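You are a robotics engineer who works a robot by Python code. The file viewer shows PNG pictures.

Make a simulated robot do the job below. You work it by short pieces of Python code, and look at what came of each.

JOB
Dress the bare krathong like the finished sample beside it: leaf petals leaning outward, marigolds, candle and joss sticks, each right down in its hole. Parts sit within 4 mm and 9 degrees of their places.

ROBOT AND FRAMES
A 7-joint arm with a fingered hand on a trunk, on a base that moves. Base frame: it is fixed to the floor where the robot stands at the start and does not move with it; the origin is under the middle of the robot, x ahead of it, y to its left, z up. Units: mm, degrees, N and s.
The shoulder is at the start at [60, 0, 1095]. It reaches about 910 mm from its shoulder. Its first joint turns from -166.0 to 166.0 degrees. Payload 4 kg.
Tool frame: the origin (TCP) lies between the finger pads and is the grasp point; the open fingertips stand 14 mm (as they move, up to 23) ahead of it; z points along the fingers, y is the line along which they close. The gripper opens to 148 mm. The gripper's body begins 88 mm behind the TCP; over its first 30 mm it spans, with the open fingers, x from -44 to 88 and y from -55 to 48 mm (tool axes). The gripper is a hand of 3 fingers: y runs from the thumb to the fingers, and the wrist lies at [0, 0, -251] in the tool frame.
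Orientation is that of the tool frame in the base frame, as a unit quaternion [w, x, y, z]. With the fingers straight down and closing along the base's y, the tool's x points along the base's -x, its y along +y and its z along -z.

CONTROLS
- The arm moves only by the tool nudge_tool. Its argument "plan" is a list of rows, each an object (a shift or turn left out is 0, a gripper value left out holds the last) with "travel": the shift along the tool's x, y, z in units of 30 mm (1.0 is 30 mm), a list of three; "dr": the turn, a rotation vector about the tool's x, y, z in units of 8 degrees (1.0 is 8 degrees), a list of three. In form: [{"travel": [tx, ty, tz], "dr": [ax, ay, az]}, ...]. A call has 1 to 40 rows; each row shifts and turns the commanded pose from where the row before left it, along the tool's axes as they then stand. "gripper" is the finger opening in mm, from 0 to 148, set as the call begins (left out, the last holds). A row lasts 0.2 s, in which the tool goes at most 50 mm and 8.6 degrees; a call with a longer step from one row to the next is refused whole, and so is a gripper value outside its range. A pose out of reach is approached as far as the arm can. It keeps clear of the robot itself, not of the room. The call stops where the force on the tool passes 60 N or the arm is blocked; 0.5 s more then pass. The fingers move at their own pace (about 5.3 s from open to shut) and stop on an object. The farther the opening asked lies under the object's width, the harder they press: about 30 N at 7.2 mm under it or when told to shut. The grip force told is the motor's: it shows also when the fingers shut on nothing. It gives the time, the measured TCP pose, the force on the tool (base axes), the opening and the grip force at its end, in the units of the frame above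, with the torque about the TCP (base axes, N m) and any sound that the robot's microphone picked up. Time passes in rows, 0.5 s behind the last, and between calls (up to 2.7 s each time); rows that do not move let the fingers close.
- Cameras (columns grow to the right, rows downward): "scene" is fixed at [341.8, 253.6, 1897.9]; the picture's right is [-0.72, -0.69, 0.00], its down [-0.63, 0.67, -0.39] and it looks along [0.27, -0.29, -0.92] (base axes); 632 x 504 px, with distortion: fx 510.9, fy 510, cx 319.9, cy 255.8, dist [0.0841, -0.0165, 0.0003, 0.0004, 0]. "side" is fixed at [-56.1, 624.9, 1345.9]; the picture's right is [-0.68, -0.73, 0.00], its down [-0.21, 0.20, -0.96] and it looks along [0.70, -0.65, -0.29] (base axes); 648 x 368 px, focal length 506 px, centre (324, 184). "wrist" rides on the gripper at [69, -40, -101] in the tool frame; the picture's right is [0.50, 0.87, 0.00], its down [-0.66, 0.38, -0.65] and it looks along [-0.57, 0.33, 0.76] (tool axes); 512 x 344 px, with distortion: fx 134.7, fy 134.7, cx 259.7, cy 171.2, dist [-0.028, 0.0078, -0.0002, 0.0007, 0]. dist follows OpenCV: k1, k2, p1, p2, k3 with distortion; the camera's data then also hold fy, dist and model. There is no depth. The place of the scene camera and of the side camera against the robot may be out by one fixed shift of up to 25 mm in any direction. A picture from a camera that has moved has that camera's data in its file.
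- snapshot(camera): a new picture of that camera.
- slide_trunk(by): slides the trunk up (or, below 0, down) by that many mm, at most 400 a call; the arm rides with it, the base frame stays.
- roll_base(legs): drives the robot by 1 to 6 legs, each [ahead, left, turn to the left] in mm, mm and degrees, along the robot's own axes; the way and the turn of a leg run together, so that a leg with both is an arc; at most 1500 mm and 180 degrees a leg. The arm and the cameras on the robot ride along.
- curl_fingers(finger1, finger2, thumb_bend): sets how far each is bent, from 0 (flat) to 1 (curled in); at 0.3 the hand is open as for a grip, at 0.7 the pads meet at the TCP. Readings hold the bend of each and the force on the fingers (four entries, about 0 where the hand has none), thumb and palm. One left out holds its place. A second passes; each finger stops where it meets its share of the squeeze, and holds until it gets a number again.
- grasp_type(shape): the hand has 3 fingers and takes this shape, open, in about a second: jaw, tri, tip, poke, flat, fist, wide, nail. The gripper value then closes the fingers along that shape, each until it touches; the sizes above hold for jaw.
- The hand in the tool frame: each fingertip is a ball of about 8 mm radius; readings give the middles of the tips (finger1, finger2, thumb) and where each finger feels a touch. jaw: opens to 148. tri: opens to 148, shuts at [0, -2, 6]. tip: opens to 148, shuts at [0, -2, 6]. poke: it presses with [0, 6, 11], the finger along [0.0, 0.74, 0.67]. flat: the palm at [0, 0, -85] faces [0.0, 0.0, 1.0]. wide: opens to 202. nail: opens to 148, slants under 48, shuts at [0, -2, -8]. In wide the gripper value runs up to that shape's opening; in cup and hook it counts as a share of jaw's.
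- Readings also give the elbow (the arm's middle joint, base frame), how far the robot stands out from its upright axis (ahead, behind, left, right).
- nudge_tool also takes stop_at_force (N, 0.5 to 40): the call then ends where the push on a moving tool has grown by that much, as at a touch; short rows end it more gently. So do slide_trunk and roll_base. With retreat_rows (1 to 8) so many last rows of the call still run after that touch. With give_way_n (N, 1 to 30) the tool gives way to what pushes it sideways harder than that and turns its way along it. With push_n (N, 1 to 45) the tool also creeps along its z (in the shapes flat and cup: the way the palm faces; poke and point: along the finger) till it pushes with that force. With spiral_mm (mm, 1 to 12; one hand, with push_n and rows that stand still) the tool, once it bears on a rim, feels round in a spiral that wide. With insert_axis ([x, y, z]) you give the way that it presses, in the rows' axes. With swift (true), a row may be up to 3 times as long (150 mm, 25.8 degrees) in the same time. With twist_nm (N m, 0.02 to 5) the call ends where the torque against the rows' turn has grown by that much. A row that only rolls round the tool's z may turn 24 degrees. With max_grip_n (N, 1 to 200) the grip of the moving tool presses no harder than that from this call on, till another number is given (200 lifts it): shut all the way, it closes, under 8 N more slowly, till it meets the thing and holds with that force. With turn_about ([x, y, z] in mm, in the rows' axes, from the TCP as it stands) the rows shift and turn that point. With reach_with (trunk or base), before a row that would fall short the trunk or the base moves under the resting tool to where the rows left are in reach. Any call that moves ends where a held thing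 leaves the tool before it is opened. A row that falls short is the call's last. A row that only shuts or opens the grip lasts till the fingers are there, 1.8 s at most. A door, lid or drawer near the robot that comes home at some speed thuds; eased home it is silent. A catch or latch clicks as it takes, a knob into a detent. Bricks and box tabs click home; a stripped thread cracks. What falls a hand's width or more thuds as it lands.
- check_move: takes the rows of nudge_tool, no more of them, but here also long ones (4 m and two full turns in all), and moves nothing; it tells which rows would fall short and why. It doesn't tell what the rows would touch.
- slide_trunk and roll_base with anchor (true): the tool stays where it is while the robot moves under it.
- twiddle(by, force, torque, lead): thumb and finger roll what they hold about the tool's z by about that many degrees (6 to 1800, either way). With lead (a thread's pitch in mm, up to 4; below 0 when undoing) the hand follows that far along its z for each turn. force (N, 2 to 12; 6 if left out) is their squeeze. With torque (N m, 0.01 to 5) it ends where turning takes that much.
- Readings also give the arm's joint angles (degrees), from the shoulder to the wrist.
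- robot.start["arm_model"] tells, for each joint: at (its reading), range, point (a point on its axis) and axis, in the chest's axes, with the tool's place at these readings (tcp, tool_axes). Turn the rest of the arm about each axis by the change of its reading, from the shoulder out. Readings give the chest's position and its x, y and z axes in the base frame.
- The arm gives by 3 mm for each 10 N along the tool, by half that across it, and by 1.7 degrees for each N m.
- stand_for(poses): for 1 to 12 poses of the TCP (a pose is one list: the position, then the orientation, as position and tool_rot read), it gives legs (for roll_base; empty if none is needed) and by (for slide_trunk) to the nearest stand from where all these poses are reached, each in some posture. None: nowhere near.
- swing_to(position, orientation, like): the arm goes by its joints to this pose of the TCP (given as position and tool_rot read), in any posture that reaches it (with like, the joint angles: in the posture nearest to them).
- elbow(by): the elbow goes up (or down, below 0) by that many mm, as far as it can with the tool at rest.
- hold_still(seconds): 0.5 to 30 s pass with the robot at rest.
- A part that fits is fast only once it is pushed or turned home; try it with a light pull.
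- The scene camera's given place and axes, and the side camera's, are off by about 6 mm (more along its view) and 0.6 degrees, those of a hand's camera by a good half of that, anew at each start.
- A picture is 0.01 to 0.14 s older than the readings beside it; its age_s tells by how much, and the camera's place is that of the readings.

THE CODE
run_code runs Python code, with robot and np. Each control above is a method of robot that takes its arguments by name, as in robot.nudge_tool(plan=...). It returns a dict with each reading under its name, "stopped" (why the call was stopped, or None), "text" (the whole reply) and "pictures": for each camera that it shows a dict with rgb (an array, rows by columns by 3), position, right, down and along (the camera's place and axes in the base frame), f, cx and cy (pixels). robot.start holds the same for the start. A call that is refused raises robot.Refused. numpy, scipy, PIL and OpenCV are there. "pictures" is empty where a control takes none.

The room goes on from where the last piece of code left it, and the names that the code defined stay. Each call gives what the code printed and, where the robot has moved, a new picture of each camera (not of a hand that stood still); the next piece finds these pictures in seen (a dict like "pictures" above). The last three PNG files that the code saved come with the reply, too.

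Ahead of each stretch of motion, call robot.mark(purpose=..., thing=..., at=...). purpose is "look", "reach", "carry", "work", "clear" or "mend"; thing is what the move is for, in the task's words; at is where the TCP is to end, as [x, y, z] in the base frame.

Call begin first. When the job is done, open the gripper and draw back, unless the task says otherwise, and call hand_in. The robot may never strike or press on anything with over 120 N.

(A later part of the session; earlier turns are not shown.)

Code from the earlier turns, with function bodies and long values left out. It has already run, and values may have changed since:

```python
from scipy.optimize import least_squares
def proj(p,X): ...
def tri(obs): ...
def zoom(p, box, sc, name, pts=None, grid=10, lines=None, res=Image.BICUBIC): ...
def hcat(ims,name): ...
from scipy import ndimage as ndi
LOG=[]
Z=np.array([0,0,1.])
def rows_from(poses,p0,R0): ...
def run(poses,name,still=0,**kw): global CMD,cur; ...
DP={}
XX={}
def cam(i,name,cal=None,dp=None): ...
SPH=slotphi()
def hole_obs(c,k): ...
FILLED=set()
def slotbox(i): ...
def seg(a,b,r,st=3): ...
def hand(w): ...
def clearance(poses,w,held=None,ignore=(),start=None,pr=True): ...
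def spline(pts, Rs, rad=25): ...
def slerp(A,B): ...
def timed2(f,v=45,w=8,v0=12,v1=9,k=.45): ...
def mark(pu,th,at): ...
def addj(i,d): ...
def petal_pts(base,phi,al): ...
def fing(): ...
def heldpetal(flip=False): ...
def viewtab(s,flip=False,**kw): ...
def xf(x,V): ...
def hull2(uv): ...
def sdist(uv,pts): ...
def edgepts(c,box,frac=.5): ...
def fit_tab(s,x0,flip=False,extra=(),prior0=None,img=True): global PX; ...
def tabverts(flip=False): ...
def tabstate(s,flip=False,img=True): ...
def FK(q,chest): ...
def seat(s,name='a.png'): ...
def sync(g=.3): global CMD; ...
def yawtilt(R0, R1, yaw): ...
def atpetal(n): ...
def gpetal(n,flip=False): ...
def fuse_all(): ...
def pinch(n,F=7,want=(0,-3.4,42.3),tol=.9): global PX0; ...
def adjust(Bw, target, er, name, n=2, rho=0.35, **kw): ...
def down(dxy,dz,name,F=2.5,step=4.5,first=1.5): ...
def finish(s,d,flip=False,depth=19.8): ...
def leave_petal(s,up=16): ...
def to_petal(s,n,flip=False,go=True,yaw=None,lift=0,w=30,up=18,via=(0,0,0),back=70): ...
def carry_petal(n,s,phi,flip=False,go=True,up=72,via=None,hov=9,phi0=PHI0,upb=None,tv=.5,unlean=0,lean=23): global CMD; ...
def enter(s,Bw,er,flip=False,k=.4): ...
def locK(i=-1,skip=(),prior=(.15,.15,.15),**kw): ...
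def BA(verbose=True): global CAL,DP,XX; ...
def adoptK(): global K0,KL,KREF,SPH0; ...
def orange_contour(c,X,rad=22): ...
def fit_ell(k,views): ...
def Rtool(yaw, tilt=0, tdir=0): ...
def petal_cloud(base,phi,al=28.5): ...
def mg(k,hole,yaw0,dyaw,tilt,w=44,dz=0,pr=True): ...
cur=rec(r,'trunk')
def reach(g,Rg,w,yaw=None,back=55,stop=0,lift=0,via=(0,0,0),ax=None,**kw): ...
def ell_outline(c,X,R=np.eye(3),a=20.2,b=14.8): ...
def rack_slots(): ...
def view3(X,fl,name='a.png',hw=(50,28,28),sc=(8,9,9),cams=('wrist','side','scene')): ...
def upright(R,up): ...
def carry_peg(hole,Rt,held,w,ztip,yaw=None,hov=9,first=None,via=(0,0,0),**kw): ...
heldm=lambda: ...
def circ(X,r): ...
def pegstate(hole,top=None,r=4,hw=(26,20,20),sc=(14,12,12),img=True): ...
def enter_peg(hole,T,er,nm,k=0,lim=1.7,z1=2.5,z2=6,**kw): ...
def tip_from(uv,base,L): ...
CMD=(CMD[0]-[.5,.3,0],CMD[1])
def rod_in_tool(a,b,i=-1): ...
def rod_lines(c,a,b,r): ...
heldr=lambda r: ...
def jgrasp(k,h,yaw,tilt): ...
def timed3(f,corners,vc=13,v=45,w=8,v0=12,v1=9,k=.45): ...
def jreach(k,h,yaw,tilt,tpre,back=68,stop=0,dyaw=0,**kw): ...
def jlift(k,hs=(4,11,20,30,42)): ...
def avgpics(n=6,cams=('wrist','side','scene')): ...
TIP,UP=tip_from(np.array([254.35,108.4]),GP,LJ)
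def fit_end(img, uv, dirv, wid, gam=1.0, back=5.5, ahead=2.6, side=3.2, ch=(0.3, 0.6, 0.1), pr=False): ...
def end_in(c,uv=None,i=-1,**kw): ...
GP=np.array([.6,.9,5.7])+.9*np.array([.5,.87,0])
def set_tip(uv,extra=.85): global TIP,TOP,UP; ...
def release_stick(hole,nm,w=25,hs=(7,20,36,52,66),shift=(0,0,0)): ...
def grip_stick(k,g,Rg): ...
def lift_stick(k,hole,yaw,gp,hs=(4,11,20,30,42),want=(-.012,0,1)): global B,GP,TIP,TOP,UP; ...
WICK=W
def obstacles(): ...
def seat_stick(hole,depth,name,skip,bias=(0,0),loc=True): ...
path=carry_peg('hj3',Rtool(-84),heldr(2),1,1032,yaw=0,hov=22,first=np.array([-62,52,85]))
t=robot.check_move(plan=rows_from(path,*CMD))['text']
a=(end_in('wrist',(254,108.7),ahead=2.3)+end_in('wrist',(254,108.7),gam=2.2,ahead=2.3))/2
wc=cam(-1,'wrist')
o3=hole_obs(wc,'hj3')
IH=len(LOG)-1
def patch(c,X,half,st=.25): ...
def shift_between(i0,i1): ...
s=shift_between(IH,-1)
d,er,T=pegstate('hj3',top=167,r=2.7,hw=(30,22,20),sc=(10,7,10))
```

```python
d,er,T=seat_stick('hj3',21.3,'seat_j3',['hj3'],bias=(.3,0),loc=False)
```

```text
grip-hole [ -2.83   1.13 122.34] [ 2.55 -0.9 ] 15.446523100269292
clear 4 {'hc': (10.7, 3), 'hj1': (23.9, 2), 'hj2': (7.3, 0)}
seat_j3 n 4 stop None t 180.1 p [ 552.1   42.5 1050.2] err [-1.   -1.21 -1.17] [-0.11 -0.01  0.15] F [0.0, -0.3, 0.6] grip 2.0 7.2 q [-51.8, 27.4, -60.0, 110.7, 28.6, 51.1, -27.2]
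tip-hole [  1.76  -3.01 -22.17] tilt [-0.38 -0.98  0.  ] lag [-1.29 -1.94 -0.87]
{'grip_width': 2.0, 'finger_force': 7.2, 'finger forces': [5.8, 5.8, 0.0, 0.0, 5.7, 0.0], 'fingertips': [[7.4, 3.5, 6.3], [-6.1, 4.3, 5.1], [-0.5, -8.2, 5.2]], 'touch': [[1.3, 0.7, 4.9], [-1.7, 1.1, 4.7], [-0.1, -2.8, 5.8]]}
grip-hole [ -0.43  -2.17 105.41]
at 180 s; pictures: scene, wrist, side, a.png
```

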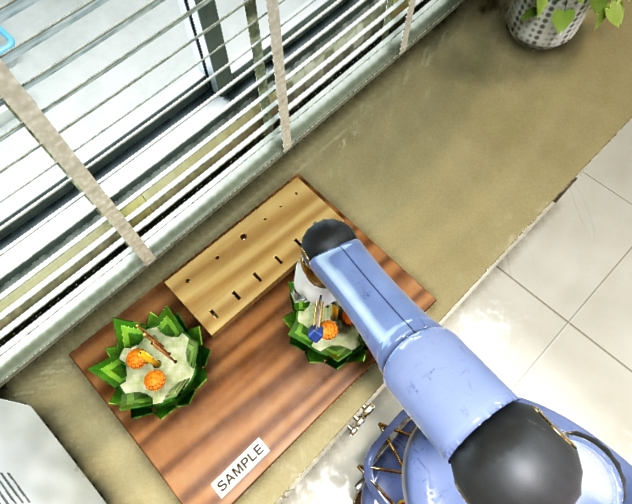

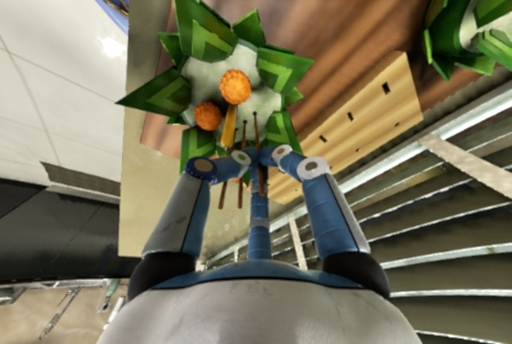

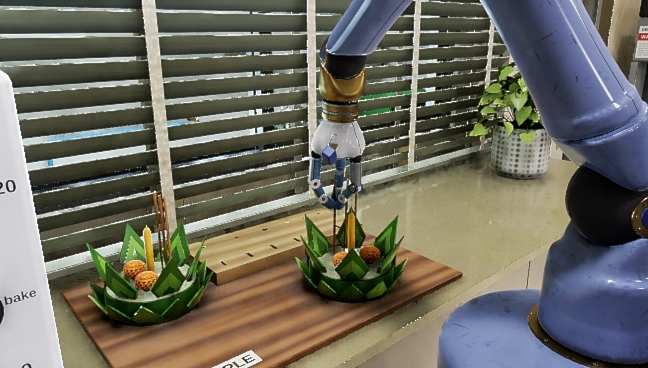

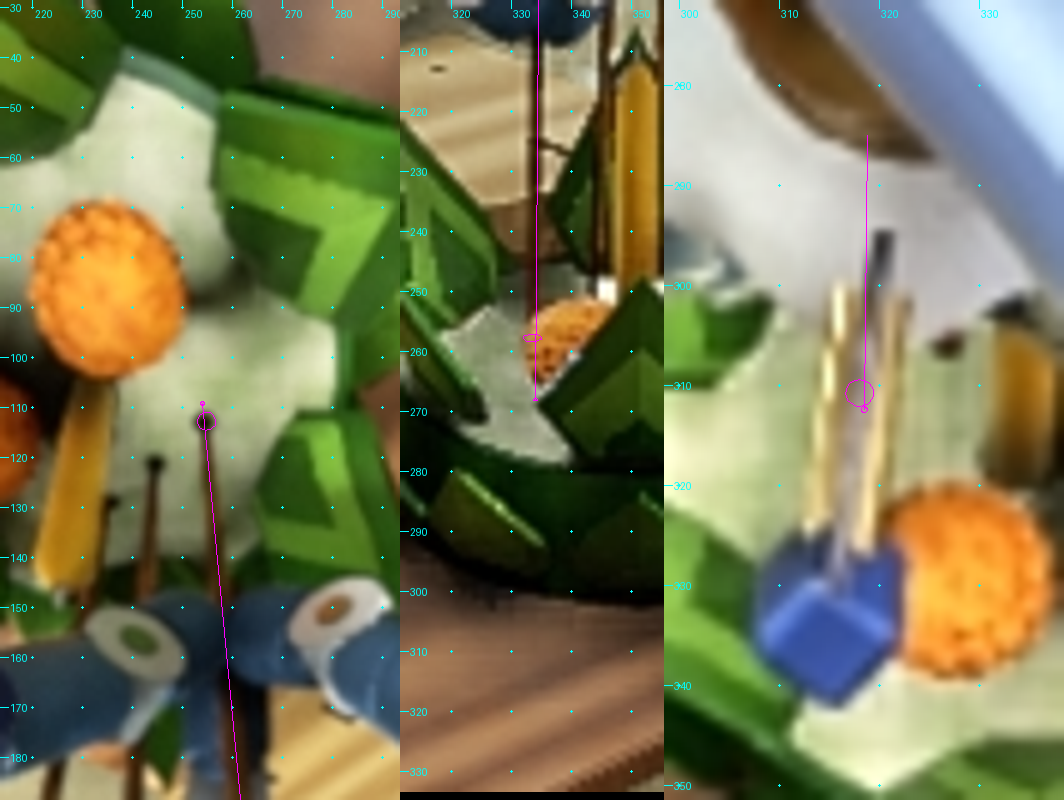

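```python
sync();p0,R0=CMD;FILLED.add('hj3')
end=np.array([530.,-75,1200]);c1=p0+Z*95
path=timed2(spline([p0,c1,end],[R0,R0],[35]),v0=7,v1=14,v=38)
c=clearance(path,25);t=robot.check_move(plan=rows_from(path,*CMD))['text'];print(t)
if t.startswith('every row') and min(v[0] for v in c.values())>2:
    mark('clear','joss stick',end)
    run([],'open_j3',still=2,gripper=25);fing()
    if cur['grip_width']>20 and max(cur['finger forces'])<.6:
        run(path,'back_j3')
        view3(XX['hc']+Z*50,lambda c:[],hw=(55,70,62),sc=(6,5,5))
```

```text
clear 8 {'hc': (6.3, 0), 'hj1': (24.3, 2), 'hj2': (10.0, 0), 'hj3': (9.7, 1)}
every row is in reach
fingertips at the last pose, as now bent (base frame): [[535.0, -67.0, 1195.0], [536.0, -81.0, 1197.0], [523.0, -75.0, 1195.0]]
open_j3 n 2 stop None t 181.7 p [ 552.3   42.7 1050.5] err [-0.41 -0.43 -0.61] [-0.08 -0.02  0.12] F [0.4, 0.5, 0.5] grip 24.7 0.0 q [-51.9, 27.4, -60.0, 110.7, 28.5, 51.0, -27.2]
{'grip_width': 24.7, 'finger_force': 0.0, 'finger forces': [0.0, 0.1, 0.0, 0.1, 0.1, 0.0], 'fingertips': [[16.8, 9.8, 6.8], [-18.6, 10.0, 5.6], [0.0, -19.7, 6.3]], 'touch': None}
back_j3 n 8 stop None t 183.8 p [ 531.2  -73.1 1200.7] err [1.2 1.9 0.7] [ 0.   -0.1   0.13] F [0.8, 0.0, -0.1] grip 24.8 0.1 q [-45.9, 14.7, -70.0, 96.2, 15.3, 72.1, -32.6]
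at 184 s; pictures: scene, wrist, side, a.png
```

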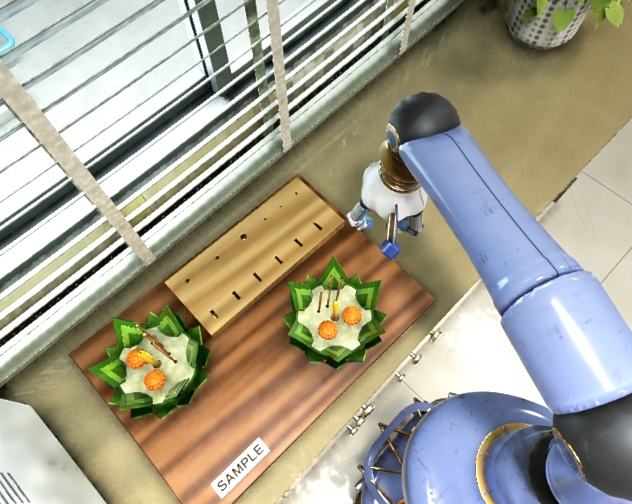

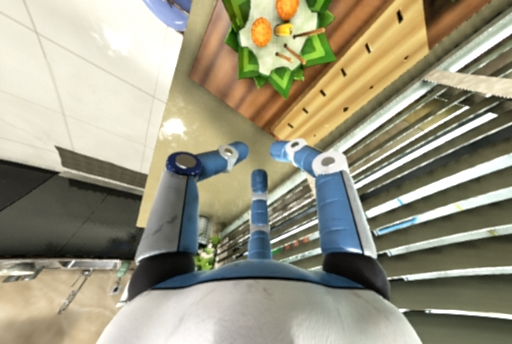

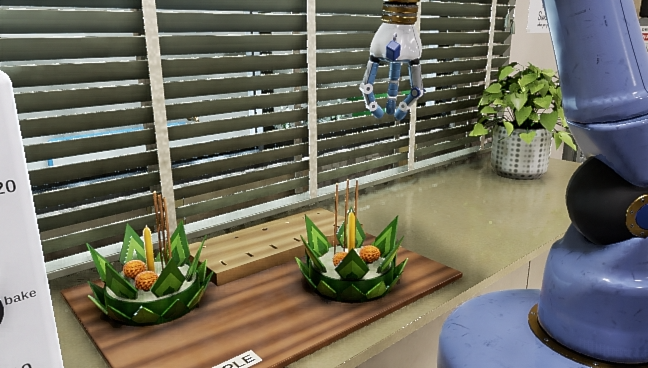

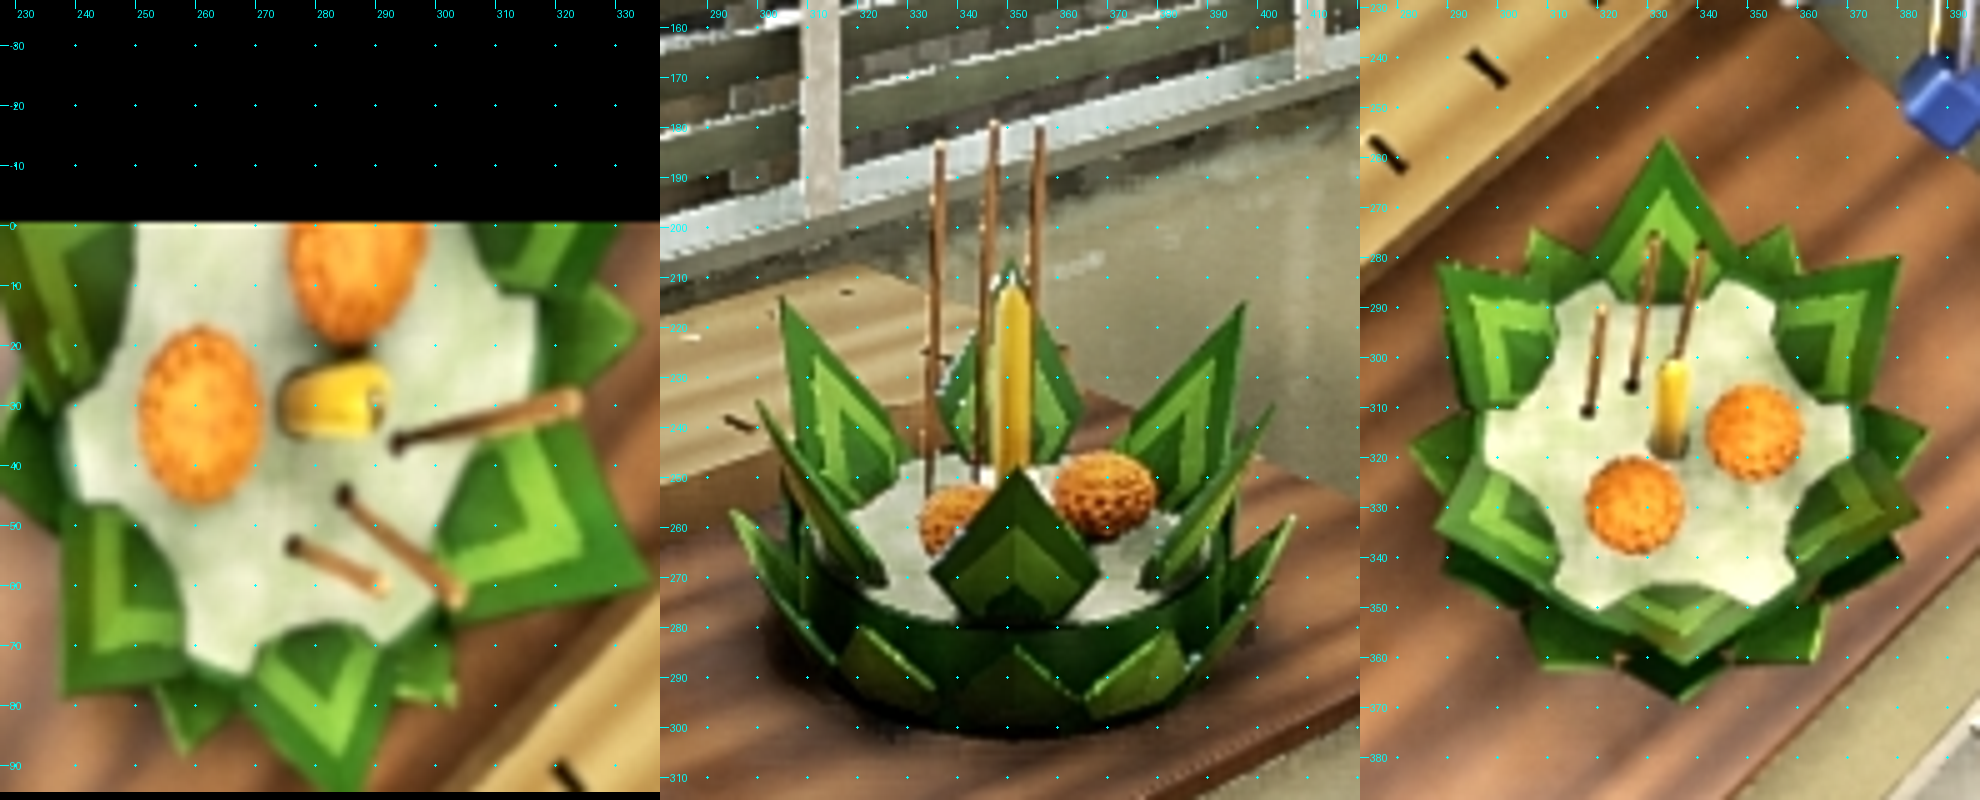

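```python
cs={c:cam(-1,c) for c in('wrist','side','scene')}
def T3(**o):
    X,res=tri([(cs[c],np.array(uv,float)) for c,uv in o.items()]);return X,np.abs(res).max()
C=XX['hc']
for nm,o in dict(far=dict(side=(350.8,206),scene=(333.3,255.6)),fl=dict(side=(304.8,213.5),scene=(288,281.2)),fr=dict(side=(397.6,214.5),scene=(380.8,280.2)),nl=dict(side=(299.8,234.3),scene=(287.2,334.3)),nr=dict(side=(403.8,235.2),scene=(384.8,331.7)),near=dict(side=(352,247.3),scene=(336.8,361))).items():
    X,r=T3(**o);v=X-C;print('petal',nm,'r %.1f h %.1f az %.1f'%(np.hypot(*v[:2]),v[2],np.degrees(np.arctan2(v[1],v[0]))),r)
print(SPH)
for k,o in dict(hj1=dict(side=(356.5,179.5),scene=(340.8,278),wrist=(291,60.3)),hj2=dict(side=(347.5,178.6),scene=(331.5,275.3),wrist=(303.7,62.2)),hj3=dict(side=(336.6,182.7),scene=(320.8,290.3),wrist=(323.2,29.3))).items():
    X,r=T3(**o);v=X-XX[k];print(k,'h %.1f lean %.1f'%(v[2],np.degrees(np.arctan2(np.hypot(*v[:2]),v[2]))),r)
for k,o in dict(hm1=dict(side=(369.4,253.5),scene=(351.5,315),wrist=(260.8,31.8)),hm2=dict(scene=(327.5,329.5),side=(343.2,260.8))).items():
    X,r=T3(**o);print(k,X-XX[k],r)
print('wick',WICK-C)
print({k:np.round(v-np.r_[XX['sct'][:2],C[2]],1) for k,v in XX.items() if k[0]=='s' and len(k)>2})
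hcat([zoom(cs['side'],(75,180,225,335),6,None),zoom(cs['side'],(290,168,420,310),7,None)],'a.png')
hcat([zoom(cs['scene'],(80,295,220,425),7,None),zoom(cs['scene'],(268,248,402,378),7,None)],'b.png')
```

```text
petal far r 99.3 h 69.3 az -45.5 0.14
petal fl r 98.0 h 71.8 az 14.7 0.1
petal fr r 97.3 h 72.1 az -106.6 0.04
petal nl r 99.6 h 72.0 az 75.1 0.25
petal nr r 99.1 h 71.8 az -165.5 0.12
petal near r 99.2 h 71.3 az 134.5 0.33
{1: np.float64(-45.25766079349488), 2: np.float64(-105.25766079349488), 3: np.float64(-165.25766079349486), 4: np.float64(-225.25766079349486), 5: np.float64(-285.2576607934949), 6: np.float64(-345.2576607934949)}
hj1 h 143.9 lean 3.6 0.78
hj2 h 144.2 lean 4.2 0.62
hj3 h 144.5 lean 4.0 0.49
hm1 [-0.24 -0.37 16.36] 0.21
hm2 [ 0.22 -1.08 14.08] 0.18
wick [ 0.31  0.31 99.53]
{'sct': array([ 0. ,  0. , 98.8]), 'sj1': array([ 18.7, -27.3, 145.2]), 'sj2': array([ -1.1, -26.1, 144.6]), 'sj3': array([-21.4, -25.5, 144.4]), 'sp1': array([ 44.2, -82.8,  73.3]), 'sp2': array([93.5, -4.8, 75.7]), 'sp3': array([51.3, 78.5, 75.5]), 'sp4': array([-42. ,  83.5,  76.2]), 'sm1': array([29.3, 18.1, 16.1]), 'sm2': array([-25.4,  20.5,  16.9]), 'sf6': array([  14.9, -425. ,    3.9]), 'sn6': array([ -42.6, -423.8,    4.5])}
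at 184 s; pictures: a.png, b.png
```

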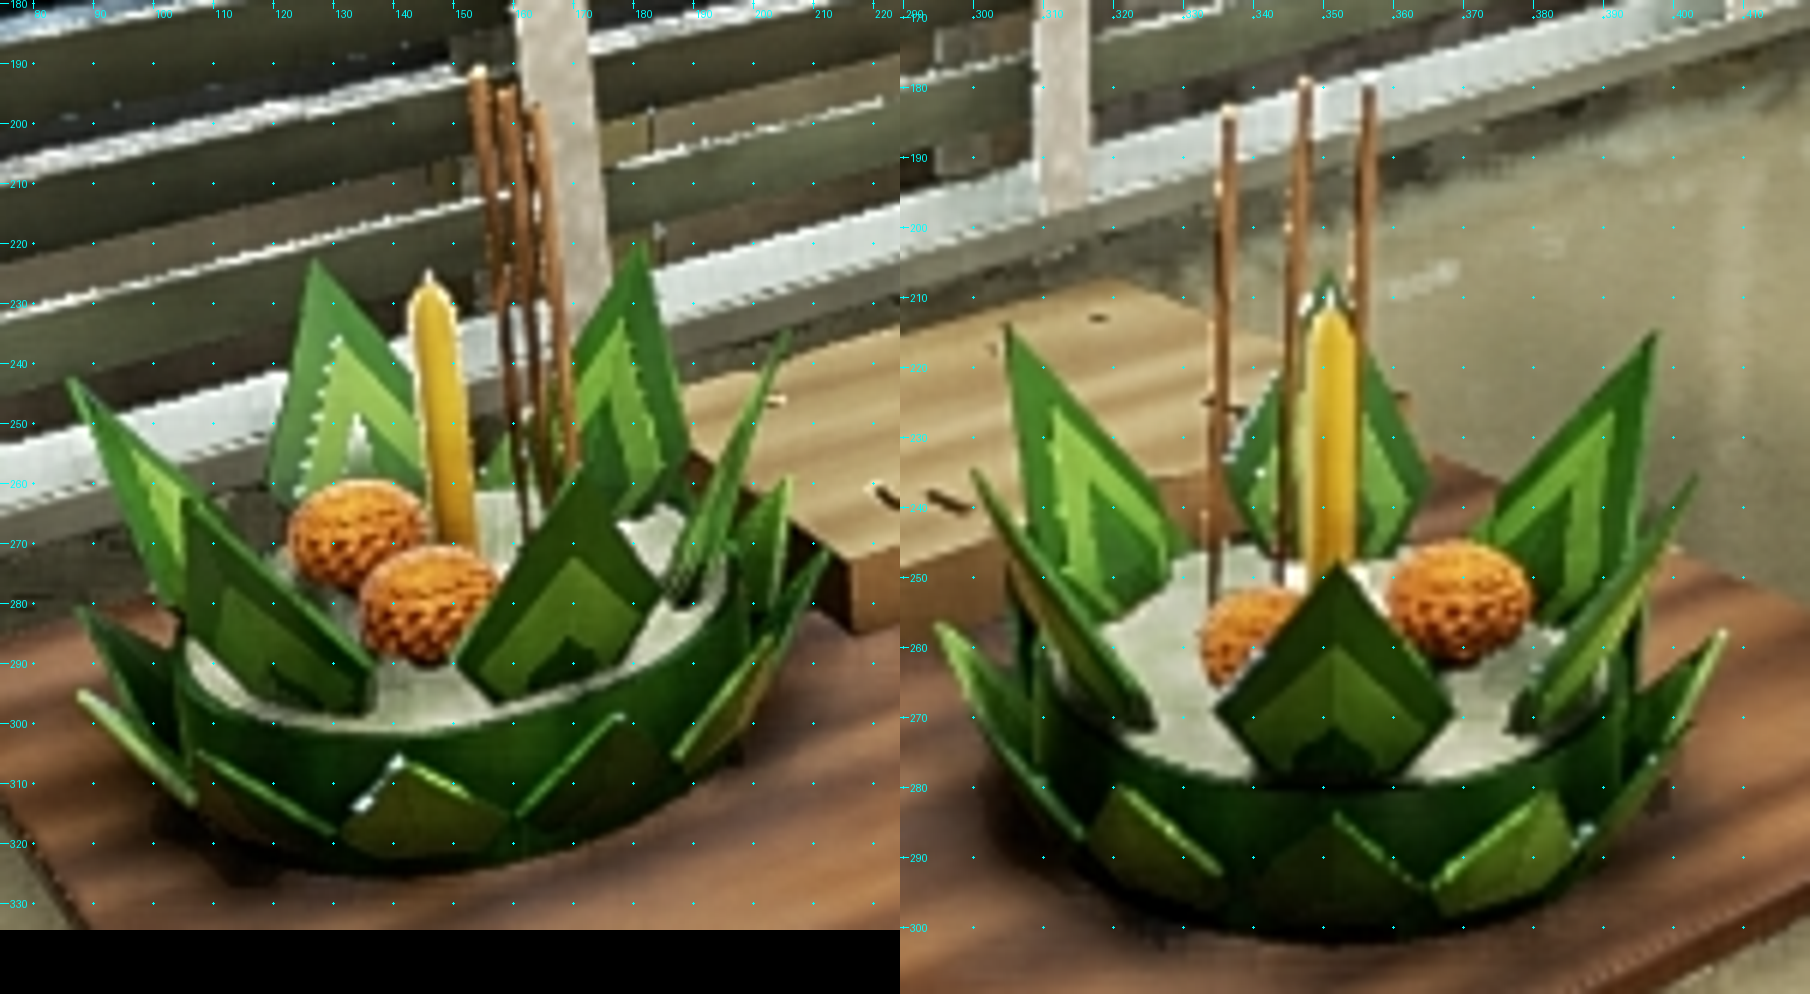

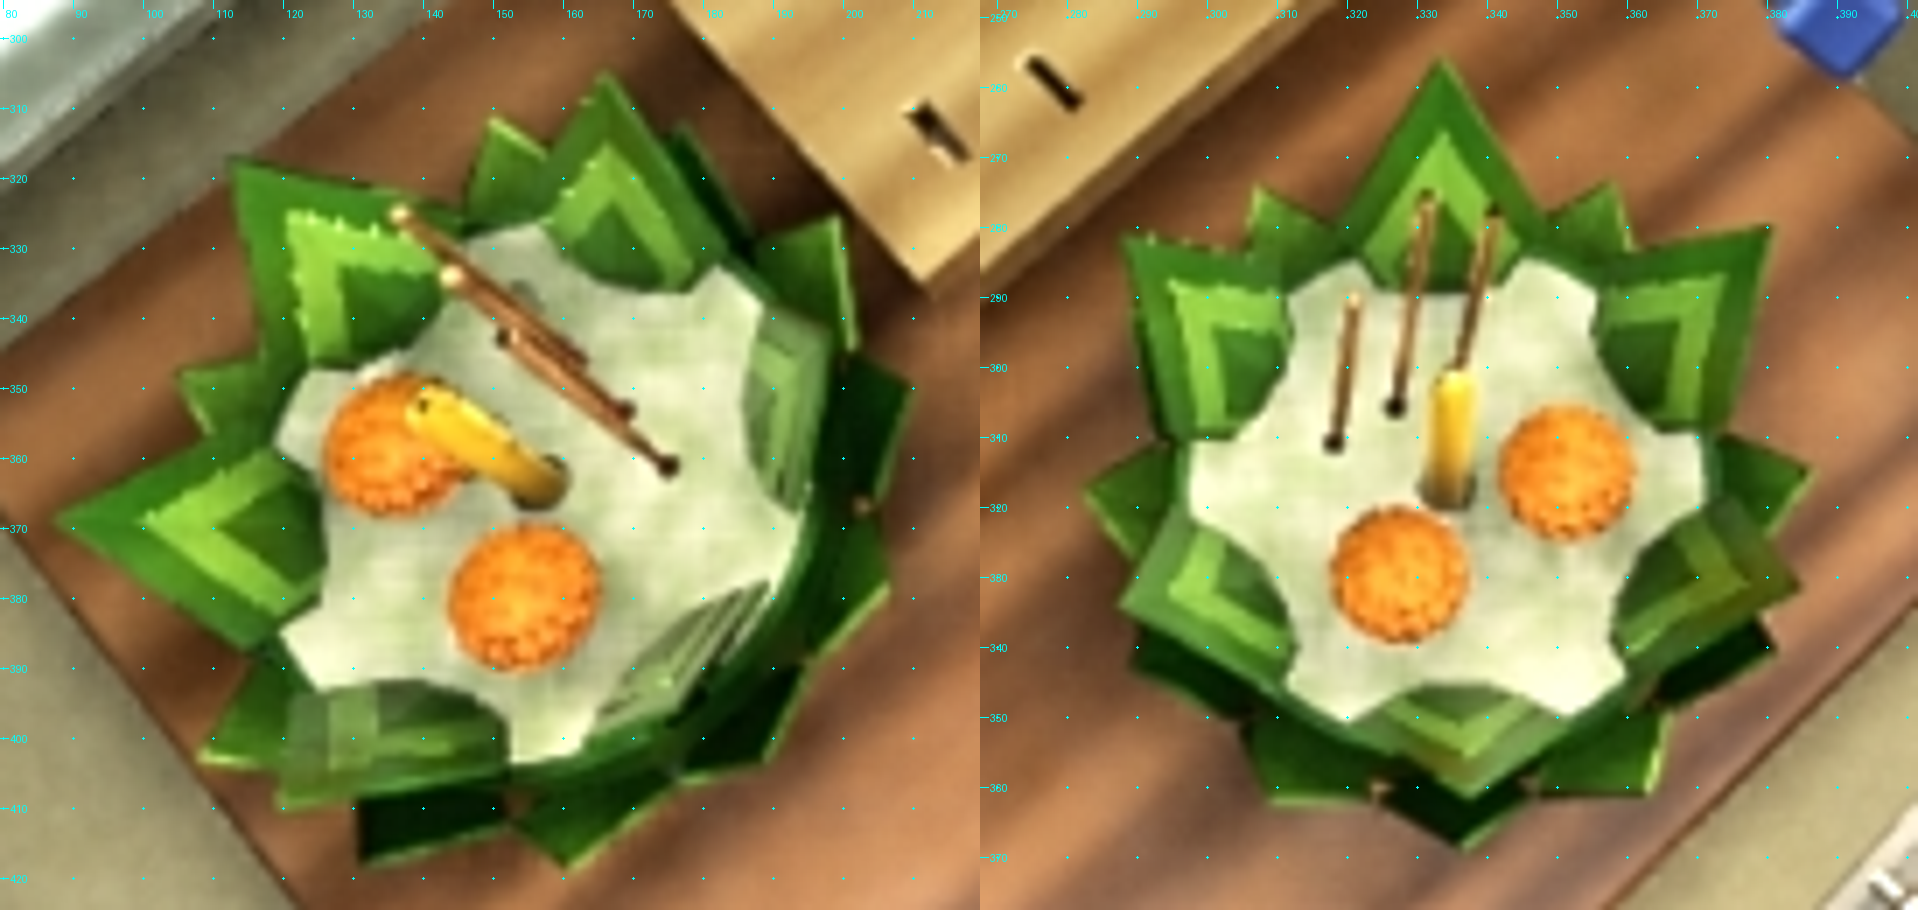

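Request:
hand_in()

```text
Handed in.
```

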